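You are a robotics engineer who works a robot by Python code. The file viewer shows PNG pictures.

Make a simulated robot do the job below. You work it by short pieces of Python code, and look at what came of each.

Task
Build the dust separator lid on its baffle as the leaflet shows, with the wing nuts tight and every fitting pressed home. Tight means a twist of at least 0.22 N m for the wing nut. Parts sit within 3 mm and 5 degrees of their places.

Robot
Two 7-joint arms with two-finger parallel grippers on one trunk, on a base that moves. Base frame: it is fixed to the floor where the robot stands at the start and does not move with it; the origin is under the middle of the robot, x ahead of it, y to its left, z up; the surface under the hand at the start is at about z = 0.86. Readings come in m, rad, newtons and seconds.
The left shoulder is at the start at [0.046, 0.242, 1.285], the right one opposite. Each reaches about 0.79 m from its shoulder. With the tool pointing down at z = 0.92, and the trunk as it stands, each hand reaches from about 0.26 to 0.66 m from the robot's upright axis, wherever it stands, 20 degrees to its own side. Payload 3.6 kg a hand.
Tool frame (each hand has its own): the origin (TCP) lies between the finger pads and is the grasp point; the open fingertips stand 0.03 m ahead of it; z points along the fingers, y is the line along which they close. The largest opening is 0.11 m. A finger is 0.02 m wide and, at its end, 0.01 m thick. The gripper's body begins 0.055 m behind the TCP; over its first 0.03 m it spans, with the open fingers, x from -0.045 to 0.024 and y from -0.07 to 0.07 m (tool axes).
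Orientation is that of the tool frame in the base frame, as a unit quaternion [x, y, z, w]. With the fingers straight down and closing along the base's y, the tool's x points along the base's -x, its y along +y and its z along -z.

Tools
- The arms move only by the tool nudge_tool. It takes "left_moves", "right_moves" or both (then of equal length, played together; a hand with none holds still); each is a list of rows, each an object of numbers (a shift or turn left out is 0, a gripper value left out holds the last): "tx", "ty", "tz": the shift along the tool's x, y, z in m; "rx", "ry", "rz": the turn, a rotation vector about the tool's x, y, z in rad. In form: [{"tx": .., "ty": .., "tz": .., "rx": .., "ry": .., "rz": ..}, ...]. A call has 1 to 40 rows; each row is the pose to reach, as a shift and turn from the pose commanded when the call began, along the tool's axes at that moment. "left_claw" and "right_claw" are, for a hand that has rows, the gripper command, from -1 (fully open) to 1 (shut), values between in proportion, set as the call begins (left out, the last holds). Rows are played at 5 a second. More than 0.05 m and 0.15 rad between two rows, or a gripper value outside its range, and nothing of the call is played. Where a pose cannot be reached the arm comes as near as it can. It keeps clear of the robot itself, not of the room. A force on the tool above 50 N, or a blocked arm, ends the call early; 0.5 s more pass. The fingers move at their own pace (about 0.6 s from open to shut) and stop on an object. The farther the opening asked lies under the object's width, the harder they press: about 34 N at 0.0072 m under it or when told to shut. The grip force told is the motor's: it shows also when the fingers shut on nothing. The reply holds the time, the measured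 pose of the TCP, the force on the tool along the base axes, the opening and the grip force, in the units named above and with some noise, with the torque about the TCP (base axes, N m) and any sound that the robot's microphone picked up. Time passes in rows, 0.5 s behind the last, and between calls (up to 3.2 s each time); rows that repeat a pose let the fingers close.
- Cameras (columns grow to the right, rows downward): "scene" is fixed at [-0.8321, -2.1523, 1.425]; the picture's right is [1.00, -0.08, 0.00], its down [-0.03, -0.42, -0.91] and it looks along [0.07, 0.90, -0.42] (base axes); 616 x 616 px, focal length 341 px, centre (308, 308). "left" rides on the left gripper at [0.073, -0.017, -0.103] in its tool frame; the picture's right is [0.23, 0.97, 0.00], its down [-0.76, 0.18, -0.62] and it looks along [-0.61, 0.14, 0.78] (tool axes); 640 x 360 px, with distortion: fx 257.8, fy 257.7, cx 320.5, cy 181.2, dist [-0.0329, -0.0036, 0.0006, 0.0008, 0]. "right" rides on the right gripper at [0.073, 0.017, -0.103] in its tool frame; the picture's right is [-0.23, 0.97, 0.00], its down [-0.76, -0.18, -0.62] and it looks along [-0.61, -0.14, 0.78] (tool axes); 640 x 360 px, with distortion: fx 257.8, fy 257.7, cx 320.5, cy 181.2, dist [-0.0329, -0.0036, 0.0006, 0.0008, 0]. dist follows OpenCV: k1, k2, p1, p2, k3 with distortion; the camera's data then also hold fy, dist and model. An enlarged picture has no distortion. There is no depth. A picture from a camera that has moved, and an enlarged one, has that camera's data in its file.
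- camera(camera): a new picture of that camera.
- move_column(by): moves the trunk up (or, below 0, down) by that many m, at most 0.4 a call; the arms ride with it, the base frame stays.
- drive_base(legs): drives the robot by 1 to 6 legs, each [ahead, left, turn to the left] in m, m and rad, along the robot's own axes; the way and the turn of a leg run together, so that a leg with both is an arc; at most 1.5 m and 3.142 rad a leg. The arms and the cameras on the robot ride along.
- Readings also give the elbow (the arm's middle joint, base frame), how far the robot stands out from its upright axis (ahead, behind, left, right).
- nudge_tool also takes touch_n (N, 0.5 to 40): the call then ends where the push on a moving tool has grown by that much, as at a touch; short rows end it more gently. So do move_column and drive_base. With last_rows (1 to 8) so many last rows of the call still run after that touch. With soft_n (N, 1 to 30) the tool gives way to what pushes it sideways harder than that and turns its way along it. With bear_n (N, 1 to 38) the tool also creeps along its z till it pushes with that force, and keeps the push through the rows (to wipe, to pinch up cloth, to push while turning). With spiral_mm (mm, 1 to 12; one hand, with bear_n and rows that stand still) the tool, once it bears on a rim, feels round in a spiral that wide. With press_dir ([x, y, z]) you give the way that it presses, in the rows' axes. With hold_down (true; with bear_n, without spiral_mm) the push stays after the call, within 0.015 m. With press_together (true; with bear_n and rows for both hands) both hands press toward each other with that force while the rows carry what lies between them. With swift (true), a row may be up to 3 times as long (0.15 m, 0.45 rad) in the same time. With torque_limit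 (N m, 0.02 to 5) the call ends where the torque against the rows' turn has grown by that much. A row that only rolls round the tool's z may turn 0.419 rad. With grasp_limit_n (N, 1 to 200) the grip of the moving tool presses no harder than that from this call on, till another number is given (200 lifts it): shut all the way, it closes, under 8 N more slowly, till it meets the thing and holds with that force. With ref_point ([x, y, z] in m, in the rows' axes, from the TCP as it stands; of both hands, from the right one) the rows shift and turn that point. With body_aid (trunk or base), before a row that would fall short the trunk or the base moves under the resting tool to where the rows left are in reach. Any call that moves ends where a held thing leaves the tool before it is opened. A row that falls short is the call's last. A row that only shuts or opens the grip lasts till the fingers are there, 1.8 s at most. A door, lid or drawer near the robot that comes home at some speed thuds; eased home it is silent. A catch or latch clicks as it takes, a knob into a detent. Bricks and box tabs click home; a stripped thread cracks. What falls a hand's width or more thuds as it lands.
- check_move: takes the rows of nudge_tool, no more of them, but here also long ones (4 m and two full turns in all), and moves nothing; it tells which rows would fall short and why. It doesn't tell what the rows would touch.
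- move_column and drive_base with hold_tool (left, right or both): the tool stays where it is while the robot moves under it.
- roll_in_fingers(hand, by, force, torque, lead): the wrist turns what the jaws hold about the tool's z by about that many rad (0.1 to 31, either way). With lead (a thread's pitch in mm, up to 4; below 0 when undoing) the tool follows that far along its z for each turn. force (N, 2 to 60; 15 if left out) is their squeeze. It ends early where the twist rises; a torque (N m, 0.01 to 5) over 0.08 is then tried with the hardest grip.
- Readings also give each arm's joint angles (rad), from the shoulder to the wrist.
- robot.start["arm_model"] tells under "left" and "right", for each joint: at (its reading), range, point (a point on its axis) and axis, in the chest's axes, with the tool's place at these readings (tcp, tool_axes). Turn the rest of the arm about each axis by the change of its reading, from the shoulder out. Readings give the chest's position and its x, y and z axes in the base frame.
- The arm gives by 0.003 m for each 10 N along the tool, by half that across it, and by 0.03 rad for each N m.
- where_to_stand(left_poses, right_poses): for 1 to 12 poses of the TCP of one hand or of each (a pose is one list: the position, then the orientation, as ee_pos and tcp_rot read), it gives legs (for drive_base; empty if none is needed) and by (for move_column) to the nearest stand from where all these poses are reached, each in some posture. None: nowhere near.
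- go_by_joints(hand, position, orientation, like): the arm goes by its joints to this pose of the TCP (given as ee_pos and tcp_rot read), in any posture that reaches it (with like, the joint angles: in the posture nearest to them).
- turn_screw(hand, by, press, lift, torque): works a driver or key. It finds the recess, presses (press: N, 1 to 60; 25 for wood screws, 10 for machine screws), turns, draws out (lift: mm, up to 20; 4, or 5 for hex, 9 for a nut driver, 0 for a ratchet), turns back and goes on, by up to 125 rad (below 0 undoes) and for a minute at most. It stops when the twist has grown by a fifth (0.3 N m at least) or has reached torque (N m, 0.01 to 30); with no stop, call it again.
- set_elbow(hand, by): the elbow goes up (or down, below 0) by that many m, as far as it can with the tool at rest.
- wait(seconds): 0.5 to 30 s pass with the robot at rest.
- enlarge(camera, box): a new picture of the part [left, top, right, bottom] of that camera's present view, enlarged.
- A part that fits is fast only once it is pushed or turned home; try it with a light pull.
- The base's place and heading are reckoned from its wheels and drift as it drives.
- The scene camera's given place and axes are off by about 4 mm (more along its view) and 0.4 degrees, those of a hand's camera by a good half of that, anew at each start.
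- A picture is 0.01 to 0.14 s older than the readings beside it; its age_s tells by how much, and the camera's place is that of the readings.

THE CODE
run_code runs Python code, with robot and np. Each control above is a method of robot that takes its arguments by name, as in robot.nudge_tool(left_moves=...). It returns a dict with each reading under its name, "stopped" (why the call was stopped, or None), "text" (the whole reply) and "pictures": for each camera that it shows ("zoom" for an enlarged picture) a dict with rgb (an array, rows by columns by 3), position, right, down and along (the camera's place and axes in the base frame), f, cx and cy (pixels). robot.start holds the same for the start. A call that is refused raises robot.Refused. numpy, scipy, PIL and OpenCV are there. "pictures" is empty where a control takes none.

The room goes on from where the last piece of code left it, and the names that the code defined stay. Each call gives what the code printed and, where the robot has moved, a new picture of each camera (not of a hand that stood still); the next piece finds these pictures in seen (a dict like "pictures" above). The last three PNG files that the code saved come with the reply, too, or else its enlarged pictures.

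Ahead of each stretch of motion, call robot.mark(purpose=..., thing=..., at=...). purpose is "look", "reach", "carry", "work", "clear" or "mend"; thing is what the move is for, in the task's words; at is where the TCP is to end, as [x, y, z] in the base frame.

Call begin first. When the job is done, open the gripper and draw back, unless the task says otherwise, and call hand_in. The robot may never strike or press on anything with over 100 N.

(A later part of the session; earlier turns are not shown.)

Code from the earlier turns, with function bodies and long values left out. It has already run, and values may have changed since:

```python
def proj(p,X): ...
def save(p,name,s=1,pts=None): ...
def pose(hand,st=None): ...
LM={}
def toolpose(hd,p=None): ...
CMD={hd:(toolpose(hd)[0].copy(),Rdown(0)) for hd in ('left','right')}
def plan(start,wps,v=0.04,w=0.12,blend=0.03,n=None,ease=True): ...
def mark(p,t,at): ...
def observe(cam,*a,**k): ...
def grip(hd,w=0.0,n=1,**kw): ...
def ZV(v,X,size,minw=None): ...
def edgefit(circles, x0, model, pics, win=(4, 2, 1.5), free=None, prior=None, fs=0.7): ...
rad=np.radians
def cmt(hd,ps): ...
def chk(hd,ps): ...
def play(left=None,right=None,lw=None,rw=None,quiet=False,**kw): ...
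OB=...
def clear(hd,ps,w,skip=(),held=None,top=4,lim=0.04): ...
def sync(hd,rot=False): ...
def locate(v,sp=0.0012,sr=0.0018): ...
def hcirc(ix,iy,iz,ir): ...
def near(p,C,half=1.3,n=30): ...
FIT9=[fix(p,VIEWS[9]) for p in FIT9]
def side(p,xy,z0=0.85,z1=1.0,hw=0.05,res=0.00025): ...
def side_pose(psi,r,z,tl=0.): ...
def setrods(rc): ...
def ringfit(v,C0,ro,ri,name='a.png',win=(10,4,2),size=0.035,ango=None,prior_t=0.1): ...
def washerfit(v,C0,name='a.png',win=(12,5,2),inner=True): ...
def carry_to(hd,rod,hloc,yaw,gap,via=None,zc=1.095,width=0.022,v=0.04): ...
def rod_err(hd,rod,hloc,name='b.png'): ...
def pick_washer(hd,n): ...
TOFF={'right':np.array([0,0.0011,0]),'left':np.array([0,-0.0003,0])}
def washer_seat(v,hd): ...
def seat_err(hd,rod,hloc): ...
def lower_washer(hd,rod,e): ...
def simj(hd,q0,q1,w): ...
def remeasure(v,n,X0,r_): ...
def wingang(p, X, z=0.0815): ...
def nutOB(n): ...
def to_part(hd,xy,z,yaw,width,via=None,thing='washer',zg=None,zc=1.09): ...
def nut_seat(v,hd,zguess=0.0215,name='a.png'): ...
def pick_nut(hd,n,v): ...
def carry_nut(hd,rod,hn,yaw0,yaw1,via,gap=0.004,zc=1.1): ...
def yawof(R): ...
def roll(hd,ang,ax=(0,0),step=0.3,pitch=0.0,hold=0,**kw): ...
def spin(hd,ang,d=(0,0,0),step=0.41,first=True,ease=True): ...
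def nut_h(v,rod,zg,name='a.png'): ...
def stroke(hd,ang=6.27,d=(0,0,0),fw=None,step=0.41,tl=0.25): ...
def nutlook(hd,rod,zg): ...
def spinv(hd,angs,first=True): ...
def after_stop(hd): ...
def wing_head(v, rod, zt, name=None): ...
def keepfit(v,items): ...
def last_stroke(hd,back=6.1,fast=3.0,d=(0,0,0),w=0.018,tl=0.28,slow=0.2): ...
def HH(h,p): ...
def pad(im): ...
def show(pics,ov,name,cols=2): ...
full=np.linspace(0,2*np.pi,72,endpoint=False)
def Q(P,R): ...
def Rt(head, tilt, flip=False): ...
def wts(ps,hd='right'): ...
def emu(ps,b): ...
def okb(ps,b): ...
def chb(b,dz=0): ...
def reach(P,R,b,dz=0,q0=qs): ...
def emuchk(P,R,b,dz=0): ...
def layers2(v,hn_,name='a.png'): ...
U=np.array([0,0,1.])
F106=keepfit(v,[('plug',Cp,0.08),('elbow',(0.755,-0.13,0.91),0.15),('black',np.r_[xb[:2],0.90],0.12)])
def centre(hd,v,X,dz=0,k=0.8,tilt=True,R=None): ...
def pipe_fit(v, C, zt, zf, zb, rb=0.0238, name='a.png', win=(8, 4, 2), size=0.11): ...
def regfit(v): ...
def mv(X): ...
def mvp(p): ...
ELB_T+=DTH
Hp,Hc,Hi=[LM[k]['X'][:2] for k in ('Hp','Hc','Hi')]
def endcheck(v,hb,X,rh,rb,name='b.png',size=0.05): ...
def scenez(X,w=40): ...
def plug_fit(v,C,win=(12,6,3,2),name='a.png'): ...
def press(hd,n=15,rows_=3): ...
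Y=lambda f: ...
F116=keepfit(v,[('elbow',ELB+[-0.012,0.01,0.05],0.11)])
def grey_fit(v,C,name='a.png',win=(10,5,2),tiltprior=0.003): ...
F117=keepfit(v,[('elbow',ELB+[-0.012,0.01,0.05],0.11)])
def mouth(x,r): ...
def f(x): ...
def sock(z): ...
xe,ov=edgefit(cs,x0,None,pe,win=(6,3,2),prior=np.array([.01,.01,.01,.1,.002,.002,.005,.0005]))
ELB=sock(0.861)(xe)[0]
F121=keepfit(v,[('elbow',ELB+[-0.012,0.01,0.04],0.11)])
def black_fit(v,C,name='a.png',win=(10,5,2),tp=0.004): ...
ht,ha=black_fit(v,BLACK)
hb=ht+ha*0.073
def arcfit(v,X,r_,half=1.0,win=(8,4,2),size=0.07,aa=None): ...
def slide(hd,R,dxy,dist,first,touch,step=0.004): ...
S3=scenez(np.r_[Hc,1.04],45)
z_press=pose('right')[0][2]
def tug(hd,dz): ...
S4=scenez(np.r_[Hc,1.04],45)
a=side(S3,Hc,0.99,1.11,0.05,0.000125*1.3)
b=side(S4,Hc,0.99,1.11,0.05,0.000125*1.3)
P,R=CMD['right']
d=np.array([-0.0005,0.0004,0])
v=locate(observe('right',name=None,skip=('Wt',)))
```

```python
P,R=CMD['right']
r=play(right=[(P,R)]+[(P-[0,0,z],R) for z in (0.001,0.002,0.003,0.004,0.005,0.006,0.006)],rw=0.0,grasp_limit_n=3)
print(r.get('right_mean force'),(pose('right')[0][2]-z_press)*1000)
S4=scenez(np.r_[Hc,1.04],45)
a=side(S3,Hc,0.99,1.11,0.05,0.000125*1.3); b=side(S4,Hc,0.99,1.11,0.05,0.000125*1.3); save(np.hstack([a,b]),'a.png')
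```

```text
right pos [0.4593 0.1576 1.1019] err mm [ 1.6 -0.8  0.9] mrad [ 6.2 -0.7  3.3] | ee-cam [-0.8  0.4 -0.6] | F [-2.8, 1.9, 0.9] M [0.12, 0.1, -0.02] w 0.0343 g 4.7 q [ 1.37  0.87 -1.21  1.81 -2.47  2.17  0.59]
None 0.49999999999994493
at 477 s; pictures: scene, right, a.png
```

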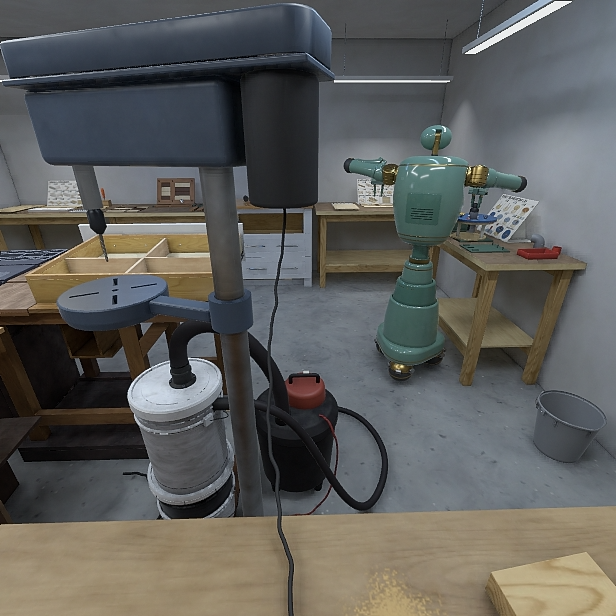

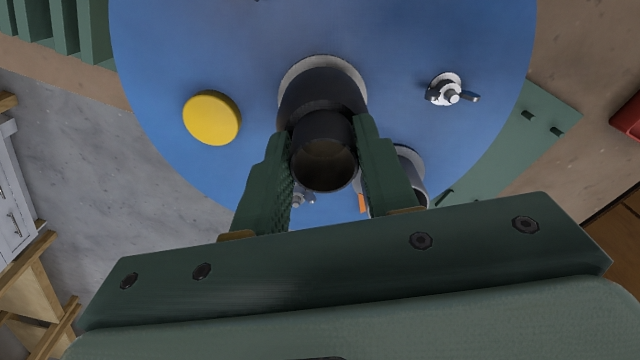

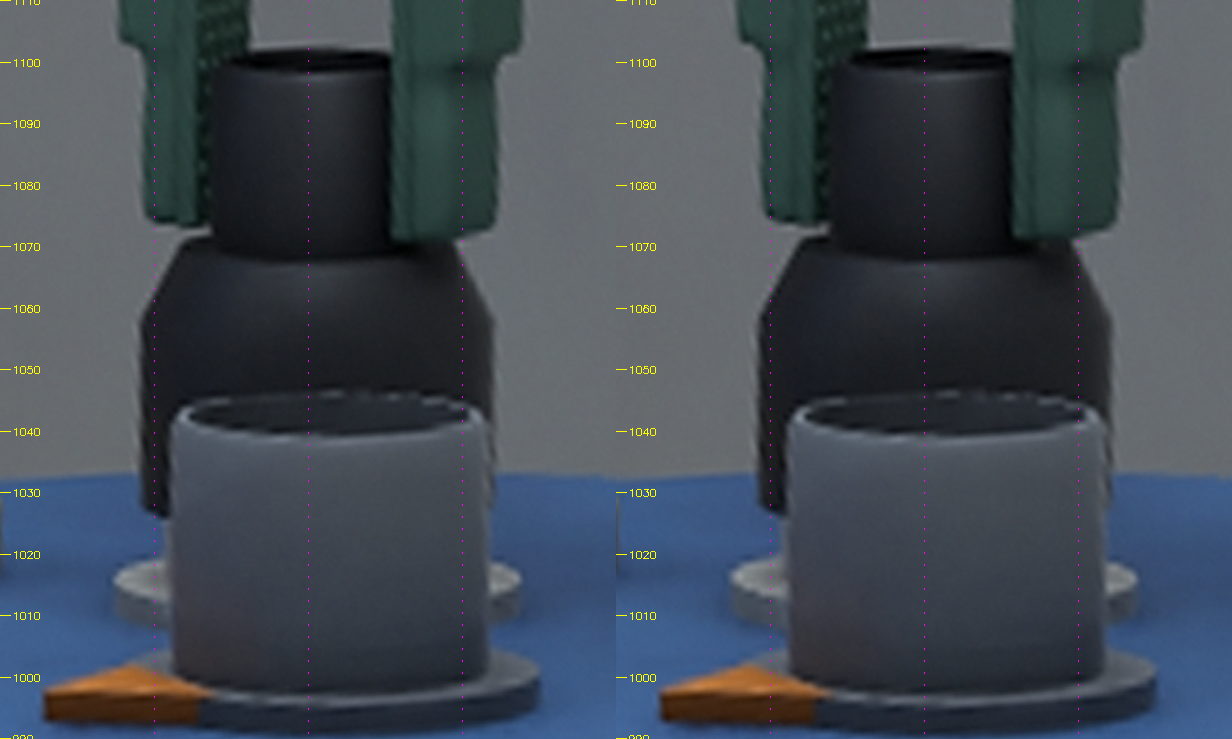

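```python
P,R=CMD['right']; CMD['right']=(P,R)
r=play(right=[(P+[-0.0006,0.0004,-0.0005],R)]*8,bear_n=20,quiet=True); print(r['right_wrist_force'],r['right_moment'],r['right_width'],r['right_finger_force'],(pose('right')[0][2]-z_press)*1000)
```

```text
[1.6, -0.3, 20.4] [-0.18, 0.04, -0.04] 0.0343 4.9 -2.0999999999999908
at 479 s; pictures: scene, right
```

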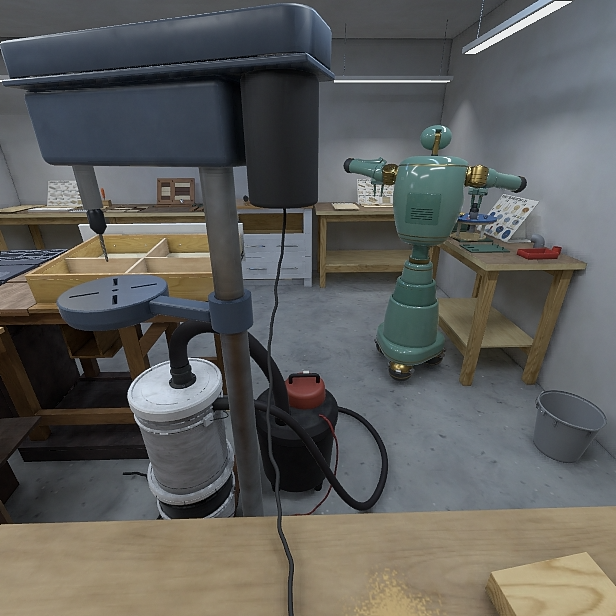

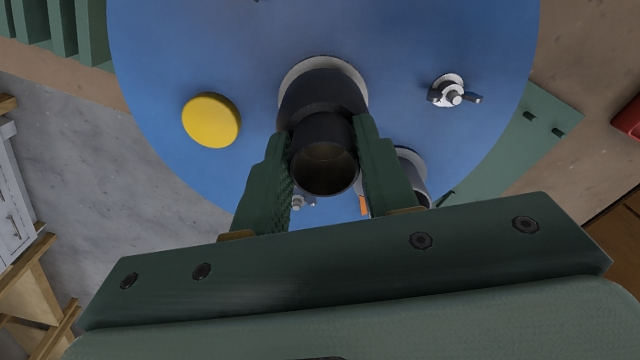

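```python
sync('right'); P,R=CMD['right']; z0=pose('right')[0][2]
r=play(right=[(P,R)]+[(P+[0,0,z],R) for z in (0.005,0.009,0.011,0.012,0.012,0.012)],rw=0.0,grasp_limit_n=200,quiet=True)
print(r['right_wrist_force'],r.get('right_mean force'),r['right_moment'],r['right_finger_force'],'rose',(pose('right')[0][2]-z0)*1000)
S4=scenez(np.r_[Hc,1.04],45)
a=side(S3,Hc,0.99,1.11,0.05,0.000125*1.3); b=side(S4,Hc,0.99,1.11,0.05,0.000125*1.3); save(np.hstack([a,b]),'a.png')
```

```text
[0.0, 0.0, -2.1] [-0.24, -0.01, -1.37] [-0.01, 0.08, 0.0] 32.5 rose 2.4999999999999467
at 480 s; pictures: scene, a.png
```

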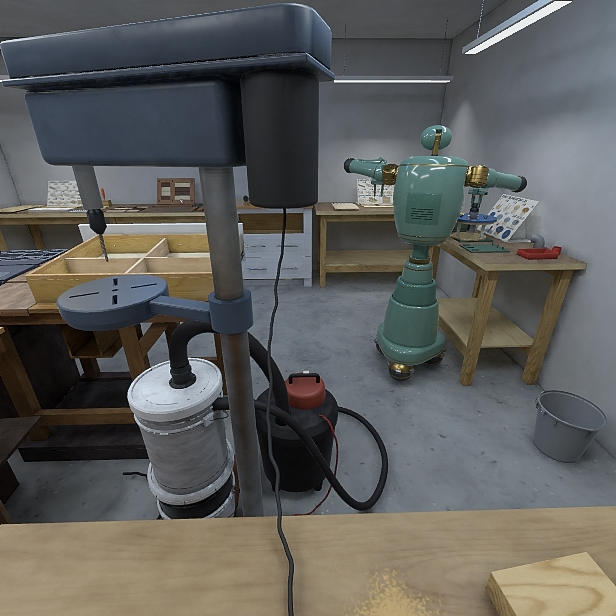

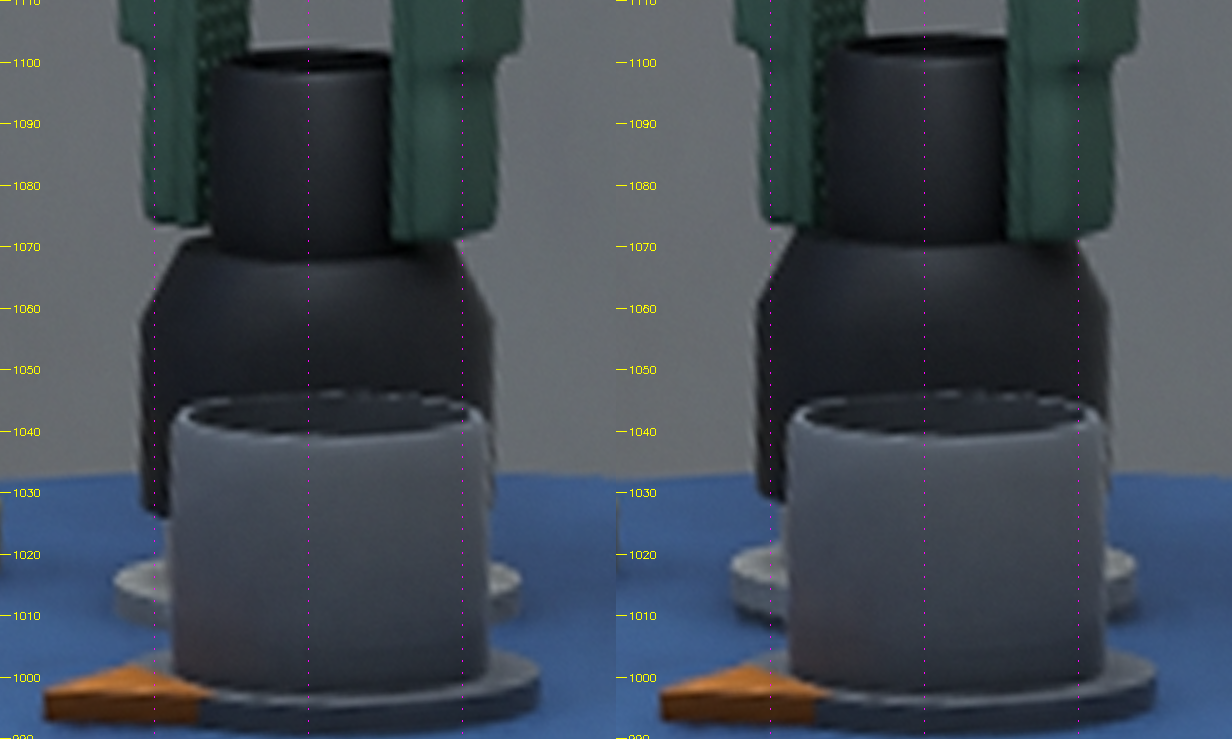

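```python
P,R=CMD['right']; zs=pose('right')[0][2]-0.0025; print('seat TCP',zs)
r=play(right=[(P+[0,0,z],R) for z in (0.006,0.02,0.038,0.052,0.059,0.061,0.061)])
v=locate(observe('right',name=None,skip=('Wt',)))
ht,ha=black_fit(v,v['tP']+v['tR']@(ht-[0,0,0.002]),win=(8,4,2),name=None); hb=ht+ha*0.073; hw_=ht+ha*0.148
Xh=arcfit(v,LM['Hc']['X'],0.0256,0.6,win=(6,3,2))
e=endcheck(v,hw_,LM['Hc']['X'],0.0256,0.0246,size=0.08)
S4=scenez(np.r_[Hc,1.06],45); save(side(S4,Hc,0.97,1.19,0.1,0.0003),'a.png')
```

```text
seat TCP 1.0987
right pos [0.4562 0.1573 1.1628] err mm [-2.5 -1.1 -9.3] mrad [ 2.1 -3.1  0.5] | ee-cam [ 1.8  0.5 -0.5] | F [0.6, -0.2, -2.0] M [-0.02, 0.03, -0.01] w 0.0338 g 32.0 q [ 1.54  0.86 -1.24  1.79 -2.43  2.31  0.53]
view 127 right ['P1', 'P2', 'P5', 'P6', 'P7', 'P8']
drop (np.float64(0.0026939632145348827), 'P2')
drop (np.float64(0.0021141257827609083), 'P1')
n 60 inl 0.97 med 0.08
top in tool mm [-0.54  1.07 -0.23] axis in tool [  -5.   -0. 1000.]
n 40 inl 1.0 med 0.22
arc centre off mm [-0.52  0.74]
target - held end [ 1.16  0.24 -3.79] tool tilt [3.  2.1]
at 482 s; pictures: scene, right, b.png, a.png
```

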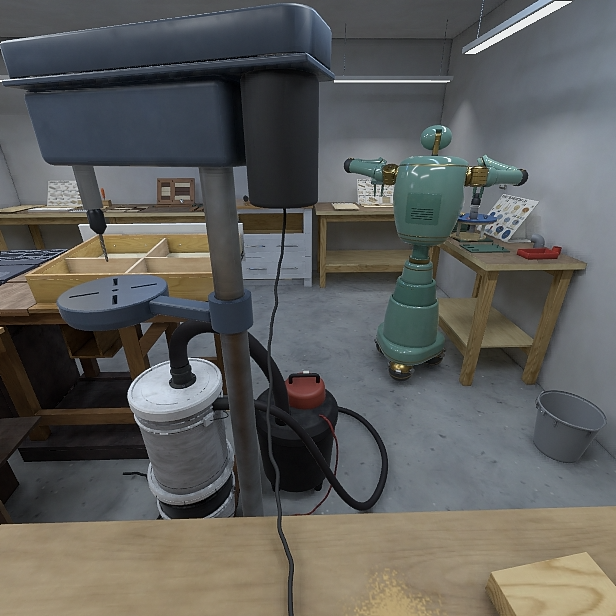

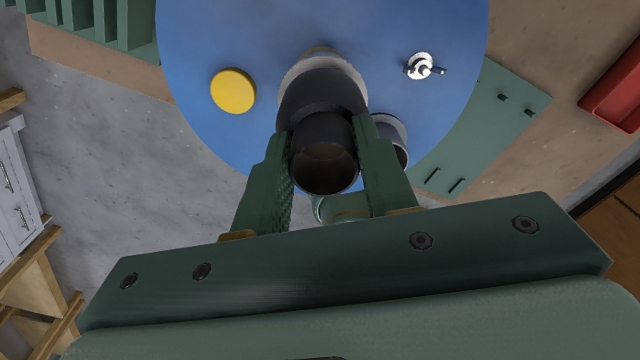

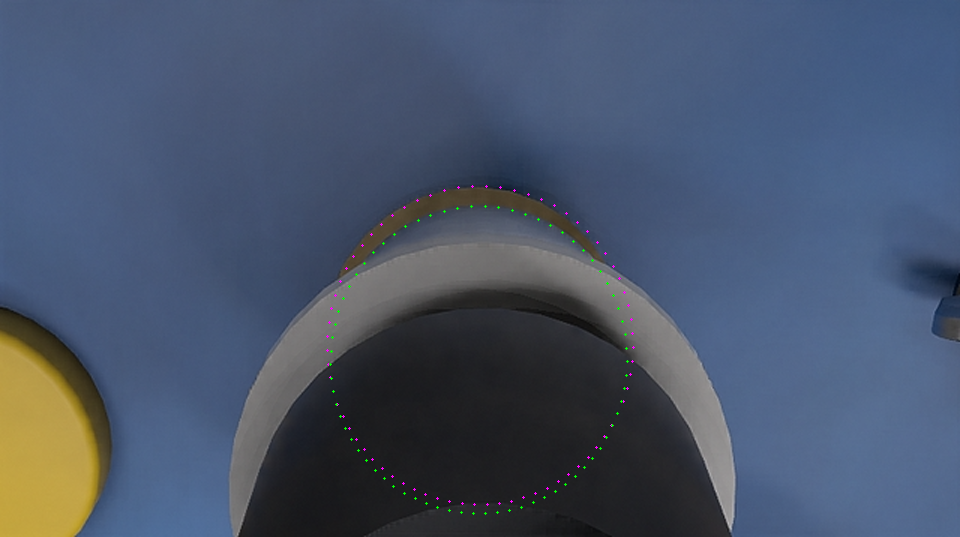

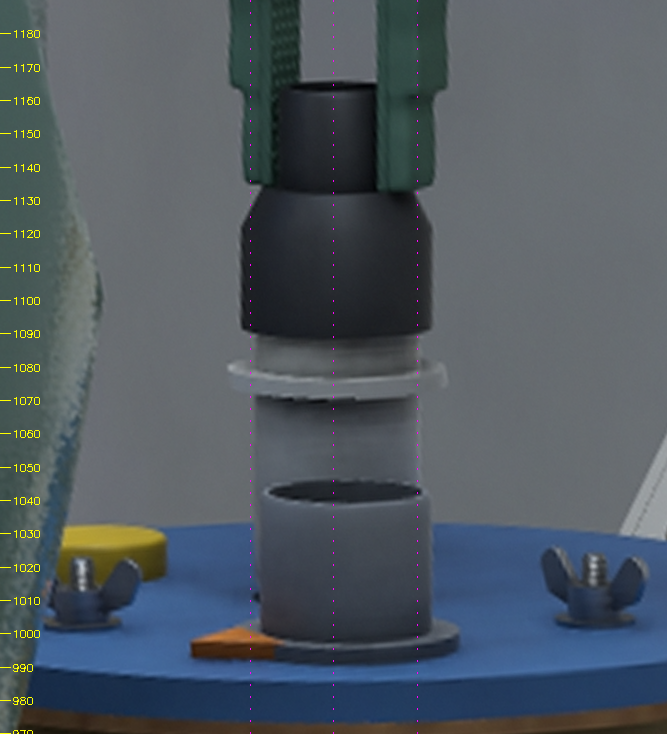

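```python
sync('right'); R=CMD['right'][1]; gap=(pose('right')[0][2]+toolpose('right')[0][2])/2-zs; print(gap)
r=slide('right',R,(0.0005,0.0007),gap-0.0055,(0.001,0.003,0.006,0.009),8,step=0.005)
if not r['stopped']:
    P,R=CMD['right']
    r=play(right=[(P,R)]+[(P-[0,0,z],R) for z in (0.003,0.006,0.009,0.011,0.011)],rw=0.0,grasp_limit_n=3)
    print((pose('right')[0][2]-zs)*1000)
```

```text
0.06386243834607175
right pos [0.4595 0.1582 1.1054] err mm [ 1.9 -0.1  1.2] mrad [ 3.1 -2.5 -0.5] | ee-cam [-0.5  0.1  0.2] | F [-0.2, 0.2, -1.2] M [-0.02, 0.04, 0.02] w 0.0338 g 31.8 q [ 1.39  0.87 -1.23  1.81 -2.46  2.17  0.59]
right pos [0.4564 0.1579 1.0992] err mm [-1.1 -0.4  6. ] mrad [ 3.8 -4.5  0.8] | ee-cam [2.4 1.7 0.1] | F [-0.6, 1.2, 9.5] M [-0.1, -0.03, -0.01] w 0.0343 g 4.8 q [ 1.38  0.87 -1.23  1.8  -2.46  2.16  0.6 ]
0.5999999999999339
at 486 s; pictures: scene, right
```

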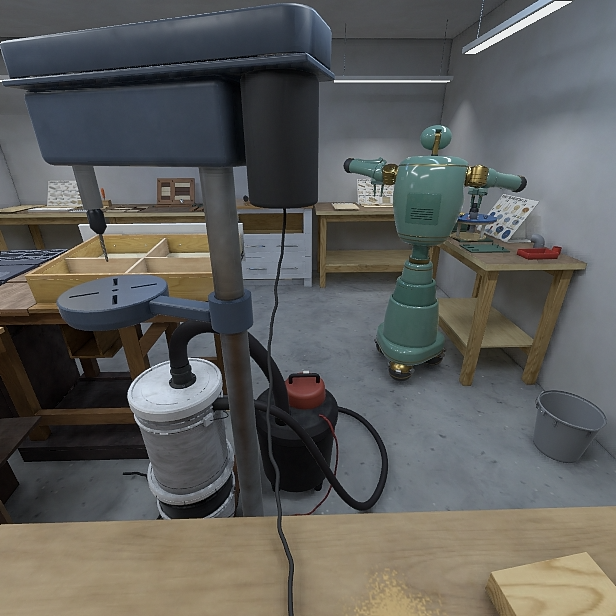

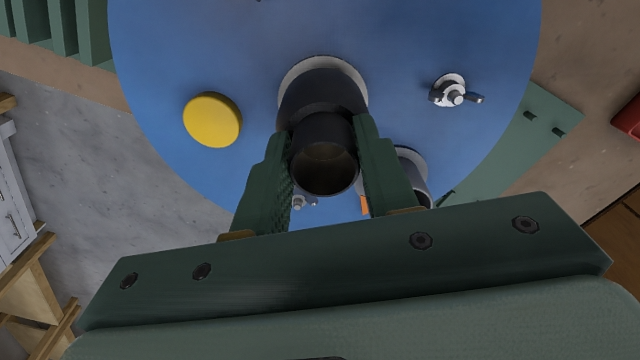

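```python
sync('right'); P,R=CMD['right']; CMD['right']=(P-[0,0,0.005],R)
v=locate(observe('right',name=None,skip=('Wt','P1','P2')))
Xf=arcfit(v,np.r_[Hc,1.016],0.033,0.9)
e=Xf-(v['tP']+v['tR']@(TOFF['right']+[0,0,0.08])); print(e*1000)
P=P+[0.6*e[0],0.6*e[1],0]
mark('mend','white pipe',np.r_[Hc,1.046])
r=play(right=[(P,R)]*2+[(P-[0,0,z],R) for z in (0.006,0.018,0.032,0.042,0.046)],rw=0.066)
r=play(right=[CMD['right']],rw=0.0585,grasp_limit_n=4)
v=locate(observe('right',name=None,skip=('Wt','P1','P2')))
S4=scenez(np.r_[Hc,1.06],45); save(side(S4,Hc,0.99,1.14,0.1,0.00022),'a.png')
```

```text
view 128 right ['A', 'B', 'P7', 'P8']
n 35 inl 1.0 med 0.21
arc centre off mm [0.01 0.56]
[-0.362  -0.3889 -2.5971]
right pos [0.4583 0.1586 1.0521] err mm [ 0.9  0.1 -1.2] mrad [ 5.5 -4.2  1.1] | ee-cam [-0.1  0.1  0.5] | F [-0.2, 0.7, -0.3] M [0.03, -0.06, 0.03] w 0.0664 g 0.1 q [ 1.26  0.86 -1.22  1.8  -2.5   2.07  0.64]
right pos [0.4585 0.1583 1.0521] err mm [ 1.1 -0.3 -1.2] mrad [ 5.  -4.2  1.6] | ee-cam [-0.1  0.1  0.5] | F [-0.3, -0.2, -0.7] M [-0.02, 0.01, 0.01] w 0.0593 g 0.1 q [ 1.26  0.86 -1.22  1.8  -2.5   2.07  0.64]
view 129 right ['P7', 'P8']
at 489 s; pictures: scene, right, a.png
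```

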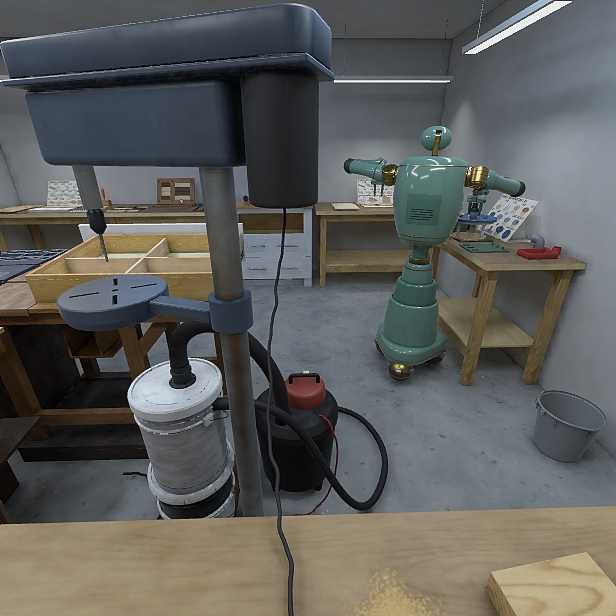

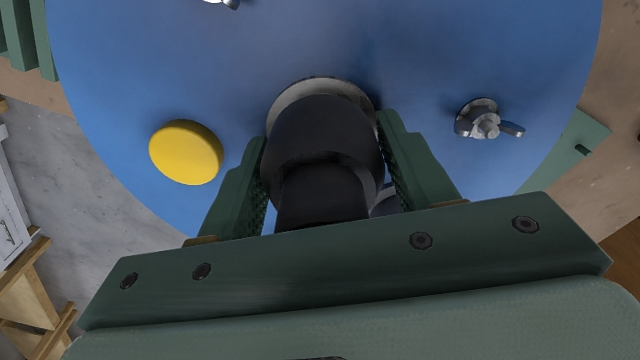

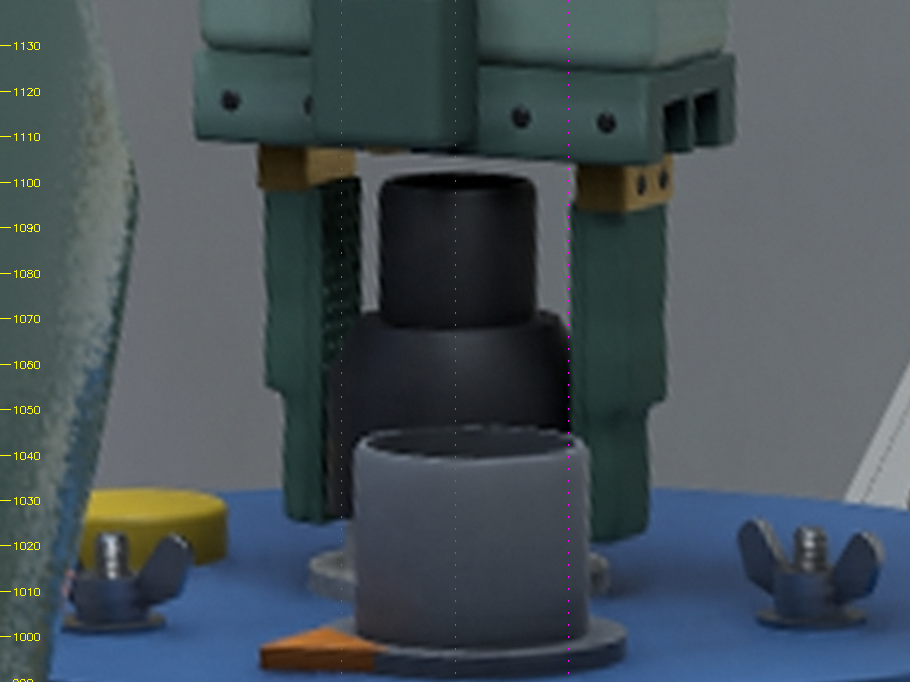

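```python
P,R=CMD['right']
r=play(right=[(P-[0,0,z],R) for z in (0.003,0.006,0.009,0.012,0.014,0.014)],rw=0.058); print(r['right_wrist_force'],pose('right')[0])
S4=scenez(np.r_[Hc,1.06],45); save(side(S4,Hc,0.99,1.14,0.1,0.00022),'a.png')
```

```text
>> ['heard: snap']
right pos [0.4593 0.1583 1.0449] err mm [ 1.9 -0.2  5.6] mrad [ 7.6 -4.9  0.7] | ee-cam [-0.8 -0.2 -1.4] | F [1.8, 0.4, 18.0] M [-0.15, 0.02, 0.05] w 0.0592 g 1.0 q [ 1.25  0.86 -1.22  1.79 -2.5   2.05  0.64]
[1.8, 0.4, 18.0] [0.4585 0.1581 1.0435]
at 490 s; pictures: scene, right, a.png
```

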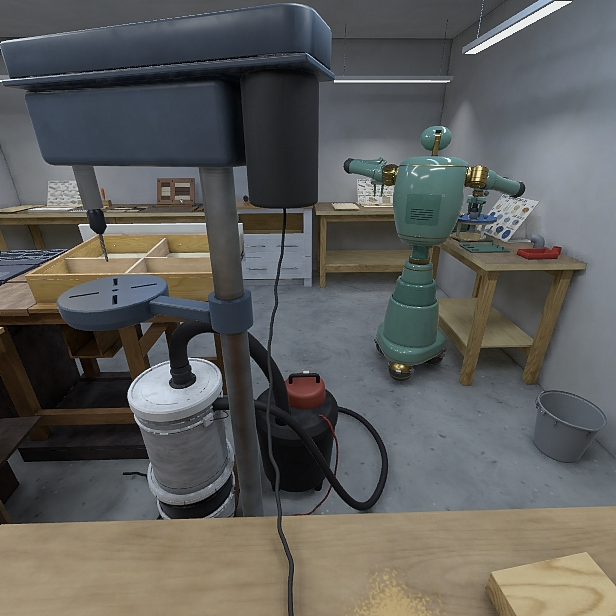

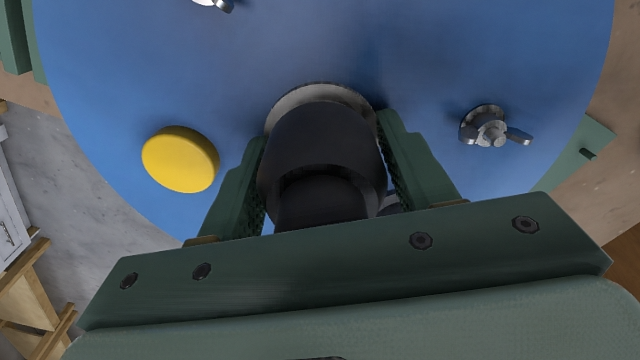

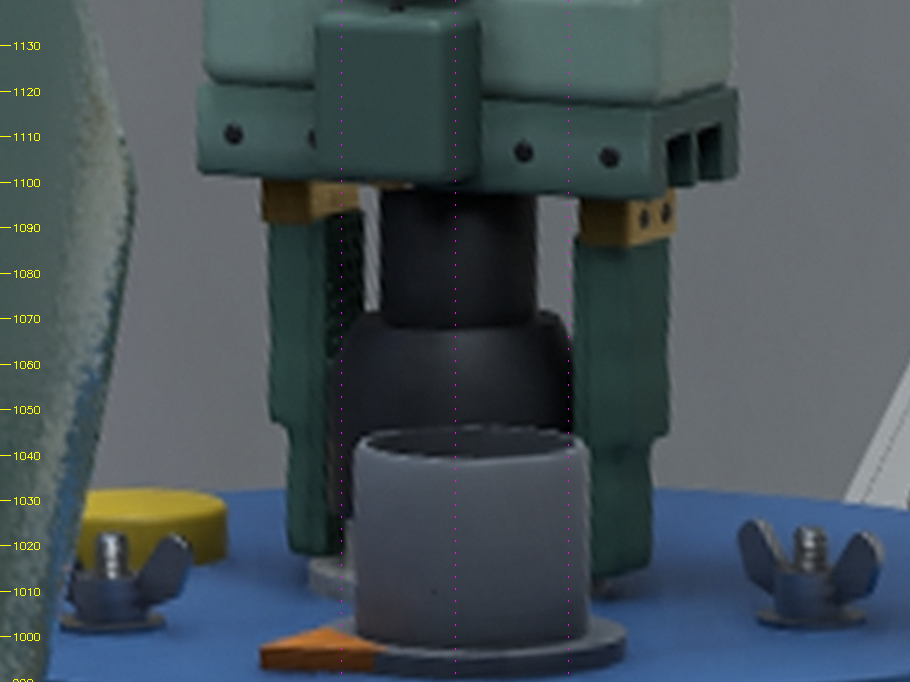

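```python
LM['Wt']['on']=False; LM['P1']['on']=False; LM['P2']['on']=False
OB['black']=('c',np.r_[Hc,1.0475],U,0.029,0.0215); OB['blackT']=('c',np.r_[Hc,1.084],U,0.0175,0.015)
pe2=[F116['elbow'],F117['elbow'],F121['elbow'],mvp(FIT9[0]),mvp(F106['elbow'])]
cs=[(lambda x:mouth(x,x[4]),full,[0,1,2,4]),(lambda x:mouth(x,x[5]),full,[0,1,2,3]),(sock(0.861),near(pe2[2],ELB,1.1,30),[2]),(sock(0.861),near(pe2[3],ELB,1.0,25),[3])]
xe2,ov=edgefit(cs,np.r_[xe[:4],0.0285,0.0245,0.046,0.0287],None,pe2,win=(8,4,2),prior=np.array([.01,.01,.01,.1,.0005,.001,.005,.0003])); print(xe2,np.degrees(xe2[3])); print(sock(0.861)(xe2)[0],ELB)
show(pe2[:4],ov[:4],'a.png')
EH=xe2[3]; ELB=sock(0.861)(xe2)[0]; TILT=0.25
md=np.array([np.cos(EH),np.sin(EH),0]); Re=Rt(EH-np.pi,TILT); Pe=np.r_[ELB[:2],0.9115]+md*0.004
def elbow_pts(B,hd_):
    m=np.array([np.cos(hd_),np.sin(hd_),0]); s=np.array([-m[1],m[0],0]); o=[]
    for t in full[::4]:
        for z in (0,0.013): o.append(B+[0,0,z]+0.0287*(np.cos(t)*m+np.sin(t)*s))
        for a in np.linspace(0,np.pi/2,7):
            c=B+[0,0,0.026]+0.035*((1-np.cos(a))*m+np.sin(a)*U); n=-np.cos(a)*m+np.sin(a)*U; o.append(c+0.0285*(np.cos(t)*n+np.sin(t)*s))
        o.append(B+[0,0,0.061]+0.046*m+0.0285*(np.cos(t)*U+np.sin(t)*s))
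    return np.array(o)
EP=(elbow_pts(ELB,EH)-Pe)@Re; print('elbow in tool: z range',EP[:,2].min().round(4),EP[:,2].max().round(4))
sync('right'); P1,R0=CMD['right']; CMD['right']=(P1-[0,0,0.0065],R0); ya=yawof(R0); yb=EH-2*np.pi; print(np.degrees([ya,yb]))
YT=lambda f,t:Rt(ya+(yb-ya)*f-np.pi,t)
w=[(np.r_[P1[:2],1.145],R0),(np.r_[0.54,0.06,1.16],YT(0.35,0.03)),(np.r_[0.66,-0.10,1.09],YT(0.85,0.2)),(Pe+[-0.012,0.004,0.12],Re),(Pe+[-0.003,0.001,0.075],Re)]
ps=[(P1,R0)]*2+plan((P1,R0),w,blend=0.025,v=0.038,w=0.14); ps+=[ps[-1]]
print(len(ps)); clear('right',ps+[(Pe,Re)],0.076,skip=('elbow',),lim=0.06,top=14)
Rp=Rt(ELB_T+np.pi,TILT)
print(cmt('right',ps+[(Pe,Re),(Pe+[-0.02,0,0.15],Re),(np.r_[0.55,-0.05,1.16],Rt((EH-2*np.pi+ELB_T)/2+np.pi,TILT)),(np.r_[Hi,1.15],Rp),(np.r_[Hi,1.076],Rp)]))
```

```text
n 470 inl 0.89 med 0.31
[ 0.7316 -0.0978  0.9216  2.4059  0.0285  0.0249  0.0468  0.0274] 137.84575415400275
[ 0.7663 -0.1292  0.861 ] [ 0.7655 -0.1307  0.861 ]
elbow in tool: z range -0.0482 0.057
[-145.     -222.1542]
21
clearance [('blackT', 'body', 0, 0), ('blue', 'finger', 3, 0), ('whiteF', 'finger', 5, 0), ('black', 'finger', 9, 0), ('white', 'finger', 13, 0), ('plug', 'finger', 16, 0), ('blackT', 'finger', 18, 5), ('bench', 'finger', 19, 21), ('ply', 'finger', 20, 0), ('wall', 'camera', 24, 21), ('nutB', 'finger', 24, 0), ('wall', 'body', 25, 21), ('blackT', 'flange', 25, 0), ('leaflet', 'body', 29, 16)]
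every row is in reach
at 490 s; pictures: scene, a.png
```

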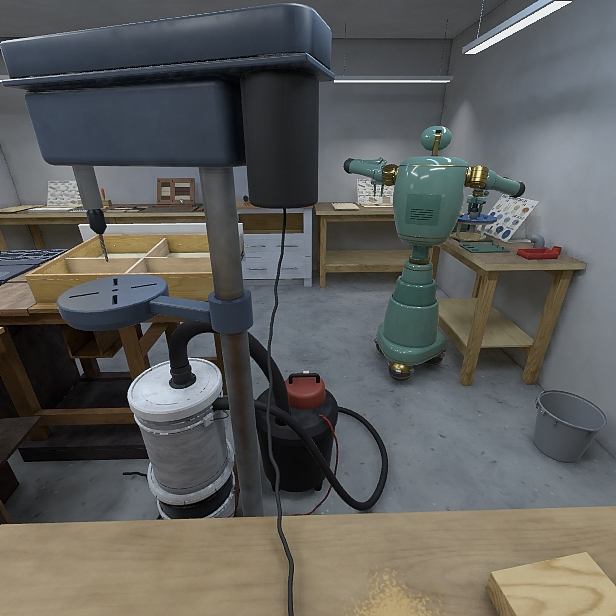

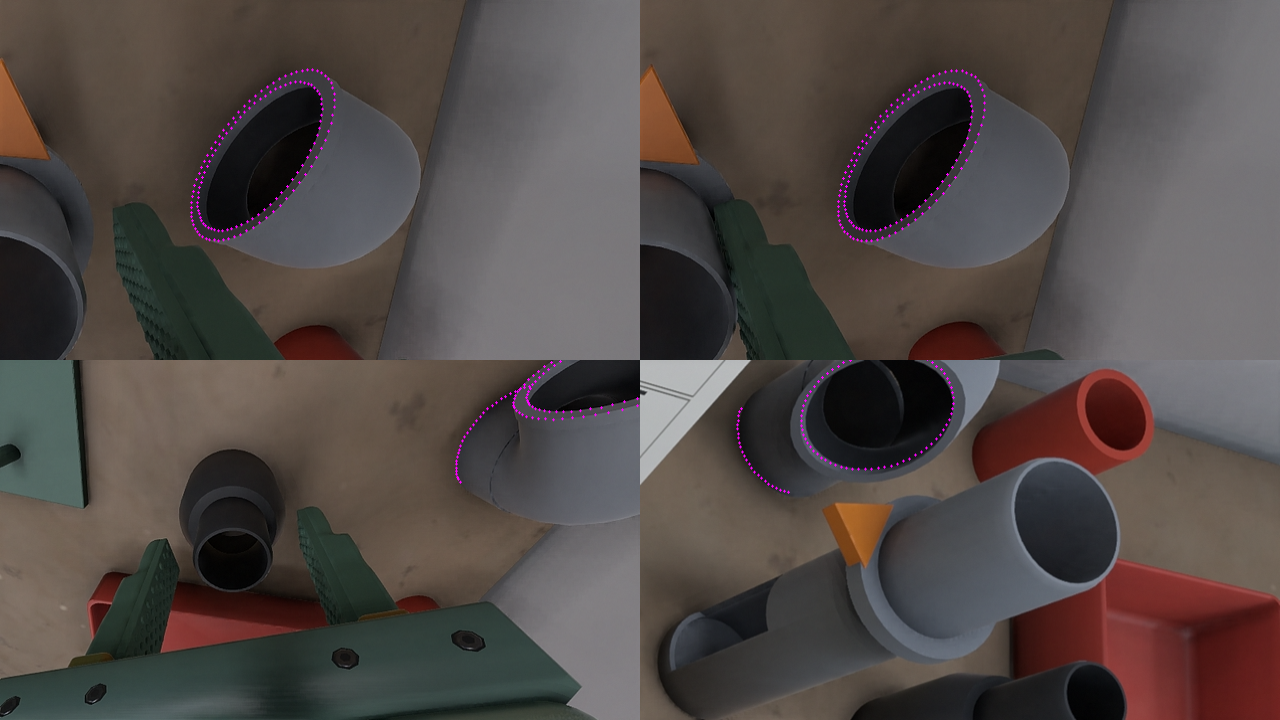

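```python
P2=P1+[0,0,0.004]
ps=[(P2,R0)]+plan((P2,R0),w,blend=0.025,v=0.038,w=0.14); ps+=[ps[-1]]
assert chk('right',ps)
mark('reach','grey elbow',Pe)
r=play(right=ps,rw=0.076,grasp_limit_n=200)
v=locate(observe('right',name=None))
p=ZV(v,ELB+[0,0,0.045]+md*0.01,0.12); save(p,'a.png',1.5,proj(p,elbow_pts(ELB,EH))-0.5); save(p,'b.png',1.5)
```

```text
right pos [ 0.7619 -0.1253  0.9877] err mm [1.6 0.2 1.2] mrad [ 1.8 -1.6  0. ] | ee-cam [-1.2  0.5 -1.9] | F [-0.7, 0.5, -0.9] M [0.0, 0.01, -0.01] w 0.076 g 0.1 q [ 1.02  1.46 -1.26  1.34 -2.27  1.53  1.3 ]
view 130 right []
at 494 s; pictures: scene, right, a.png, b.png
```

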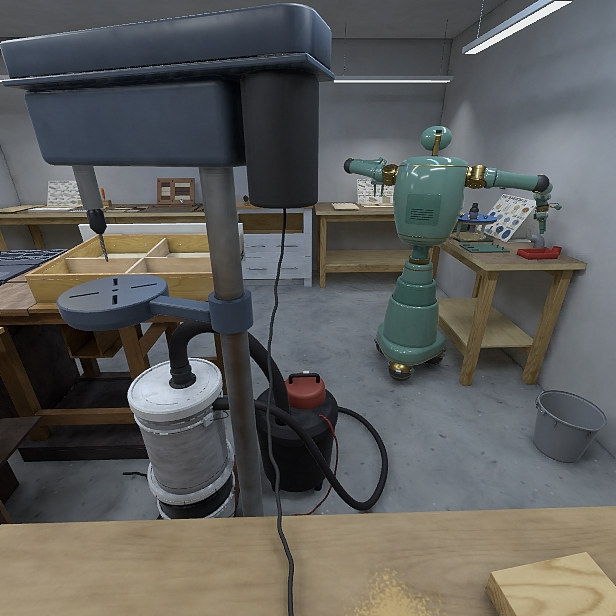

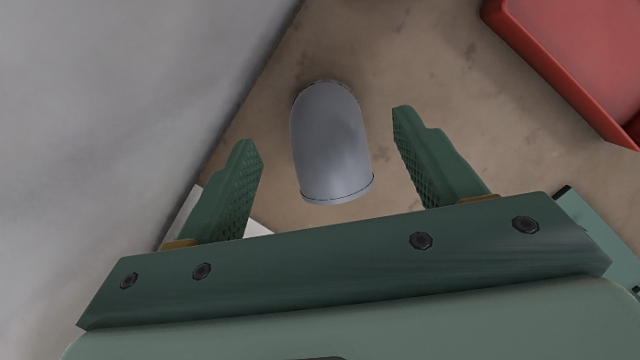

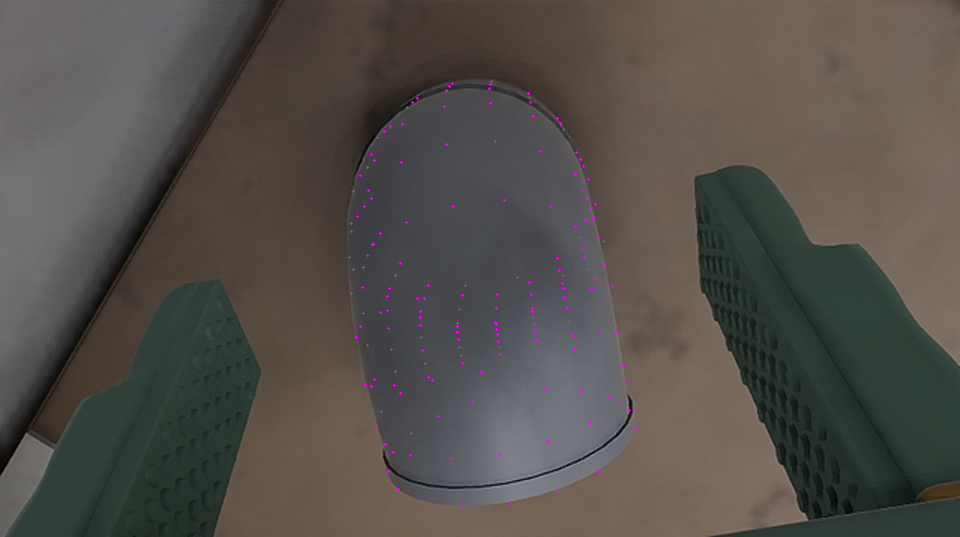

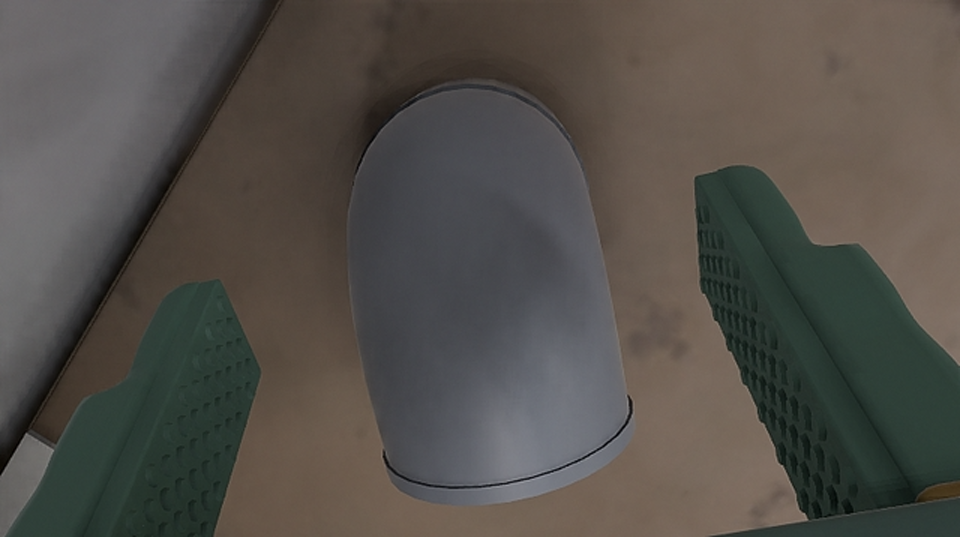

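```python
def elb_fit(v,B,H,p=None,win=(5,3,2),name='a.png',use_mouth=True,zs=0.0):
    p=p or ZV(v,B+[0,0,0.04],0.11)
    def mo(x):
        m=np.array([np.cos(x[2]),np.sin(x[2]),0]); return np.r_[x[:2],B[2]+0.0606]+0.0468*m,np.array([-m[1],m[0],0]),U,0.0285
    so=lambda x:(np.r_[x[:2],B[2]+zs],np.array([1.,0,0]),np.array([0,1.,0]),0.0285)
    cs=[(so,H+np.pi+np.linspace(-0.55,0.55,20)-0.15,[0])]+([(mo,np.linspace(0.45,np.pi-0.45,40),[0])] if use_mouth else [])
    x,ov=edgefit(cs,np.r_[B[:2],H],None,[p],win=win,prior=np.array([0.004,0.004,0.1]))
    if name: save(p,name,1.5,ov[0]-0.5)
    print('elbow',x[:2].round(4),((x[:2]-B[:2])*1000).round(2),'heading',np.degrees(x[2]).round(1)); return np.r_[x[:2],B[2]],x[2]
B1,H1=elb_fit(v,ELB,EH,p)
```

```text
n 62 inl 1.0 med 0.18
elbow [ 0.7673 -0.1294] [ 0.97 -0.17] heading 138.5
at 494 s; pictures: a.png
```

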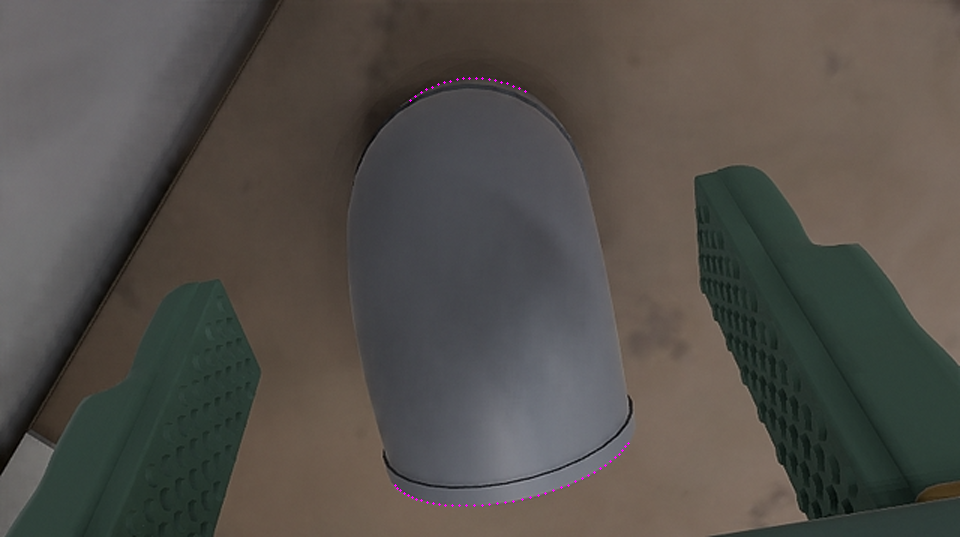

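```python
ELB=B1; EH=rad(138.2); md=np.array([np.cos(EH),np.sin(EH),0]); Re=Rt(EH-np.pi,TILT); Pe=np.r_[ELB[:2],0.9128]+md*0.004
tg=CMD['right'][0]+(Pe-(v['tP']+v['tR']@TOFF['right']))
P,R=CMD['right']; ps=[(tg+[0,0,z]+(P-tg)*[k,k,0],Re) for z,k in ((0.066,0.6),(0.046,0.2),(0.026,0),(0.011,0),(0.003,0),(0,0))]
assert chk('right',ps); r=play(right=ps,touch_n=None) if False else play(right=ps)
v=locate(observe('right',name=None))
B2,H2=elb_fit(v,ELB,EH,use_mouth=False)
print('grasp point in tool',((v['tR'].T@(np.r_[B2[:2],0.9128]+md*0.004-v['tP'])-TOFF['right'])*1000).round(2))
p=ZV(v,ELB+[0,0,0.04],0.11); save(p,'b.png',1.5,proj(p,elbow_pts(B2,EH))-0.5)
```

```text
right pos [ 0.7639 -0.125   0.9121] err mm [0.4 1.1 0.5] mrad [ 1.2 -2.7  1.4] | ee-cam [-0.2  1.5 -0.3] | F [1.0, -0.9, 0.3] M [-0.01, 0.01, 0.02] w 0.076 g 0.1 q [ 0.89  1.33 -1.28  1.17 -2.2   1.32  1.36]
view 131 right []
n 23 inl 0.91 med 0.33
elbow [ 0.766  -0.1292] [-1.28  0.11] heading 138.2
grasp point in tool [ 0.6   0.66 -0.54]
at 496 s; pictures: scene, right, a.png, b.png
```

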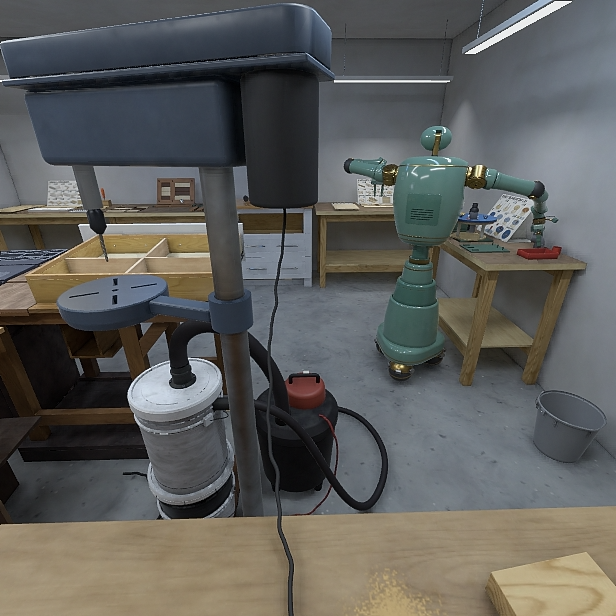

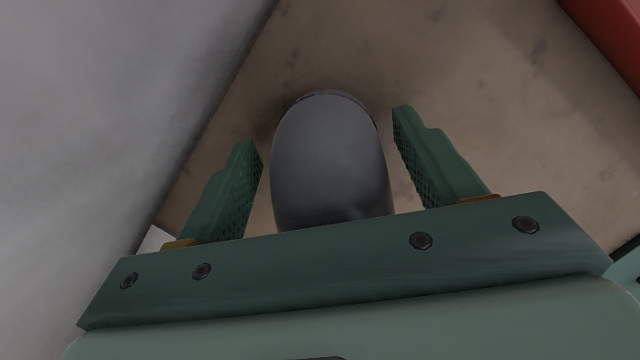

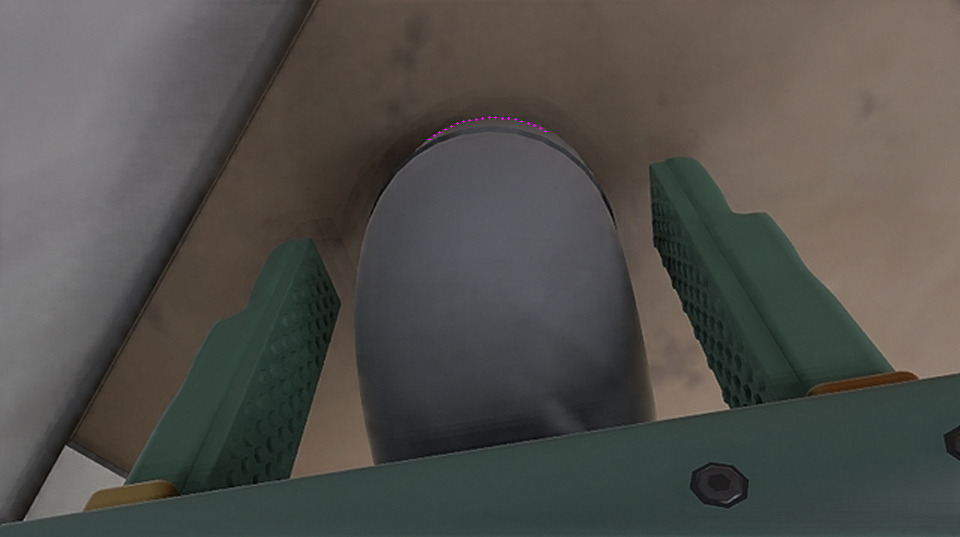

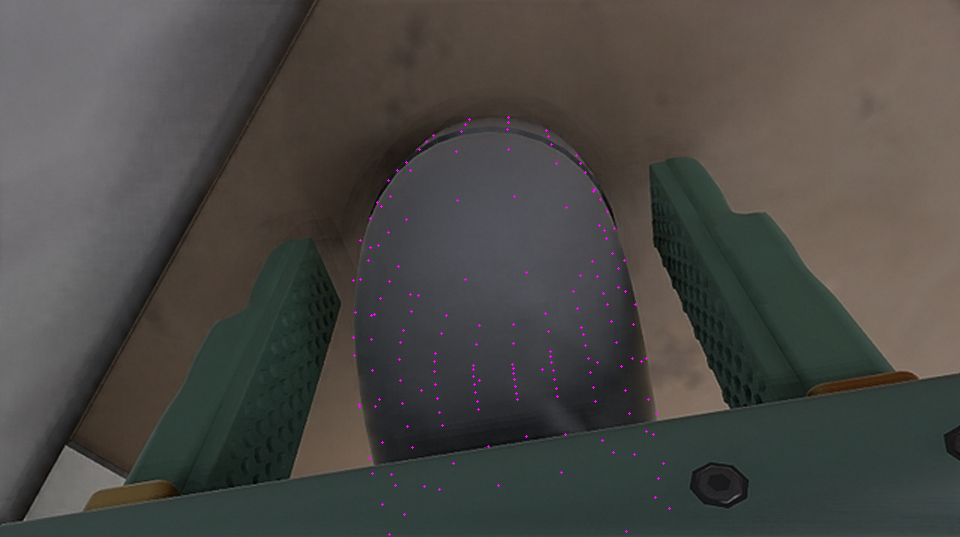

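```python
vpre=v; ppre=p
grip('right',0.0,n=2,grasp_limit_n=22)
v=locate(observe('right',name=None))
B3,H3=elb_fit(v,B2,EH,use_mouth=False,name=None)
p=ZV(v,B3+[0,0,0.04],0.11); save(p,'b.png',1.5,proj(p,elbow_pts(B3,EH))-0.5)
hb=v['tR'].T@(B3-v['tP']); hax=v['tR'].T@(-U); hm=v['tR'].T@md; print('socket end in tool',(hb*1000).round(2),hax.round(3),hm.round(3))
S5=scenez(ELB+[0,0,0.07],45); save(side(S5,ELB[:2],0.85,1.05,0.11,0.00025),'a.png')
```

```text
right pos [ 0.7633 -0.125   0.9121] err mm [-0.1  1.   0.5] mrad [ 0.1 -2.7  1.5] | ee-cam [-0.1  1.4 -0.3] | F [-0.3, 0.5, 0.9] M [0.03, 0.0, 0.02] w 0.0568 g 20.4 q [ 0.89  1.33 -1.28  1.17 -2.2   1.32  1.36]
view 132 right []
n 23 inl 0.91 med 0.45
elbow [ 0.7663 -0.1285] [0.34 0.76] heading 138.2
socket end in tool [-8.33  0.71 50.61] [-0.249  0.002  0.968] [-0.968 -0.001 -0.249]
at 497 s; pictures: scene, right, b.png, a.png
```

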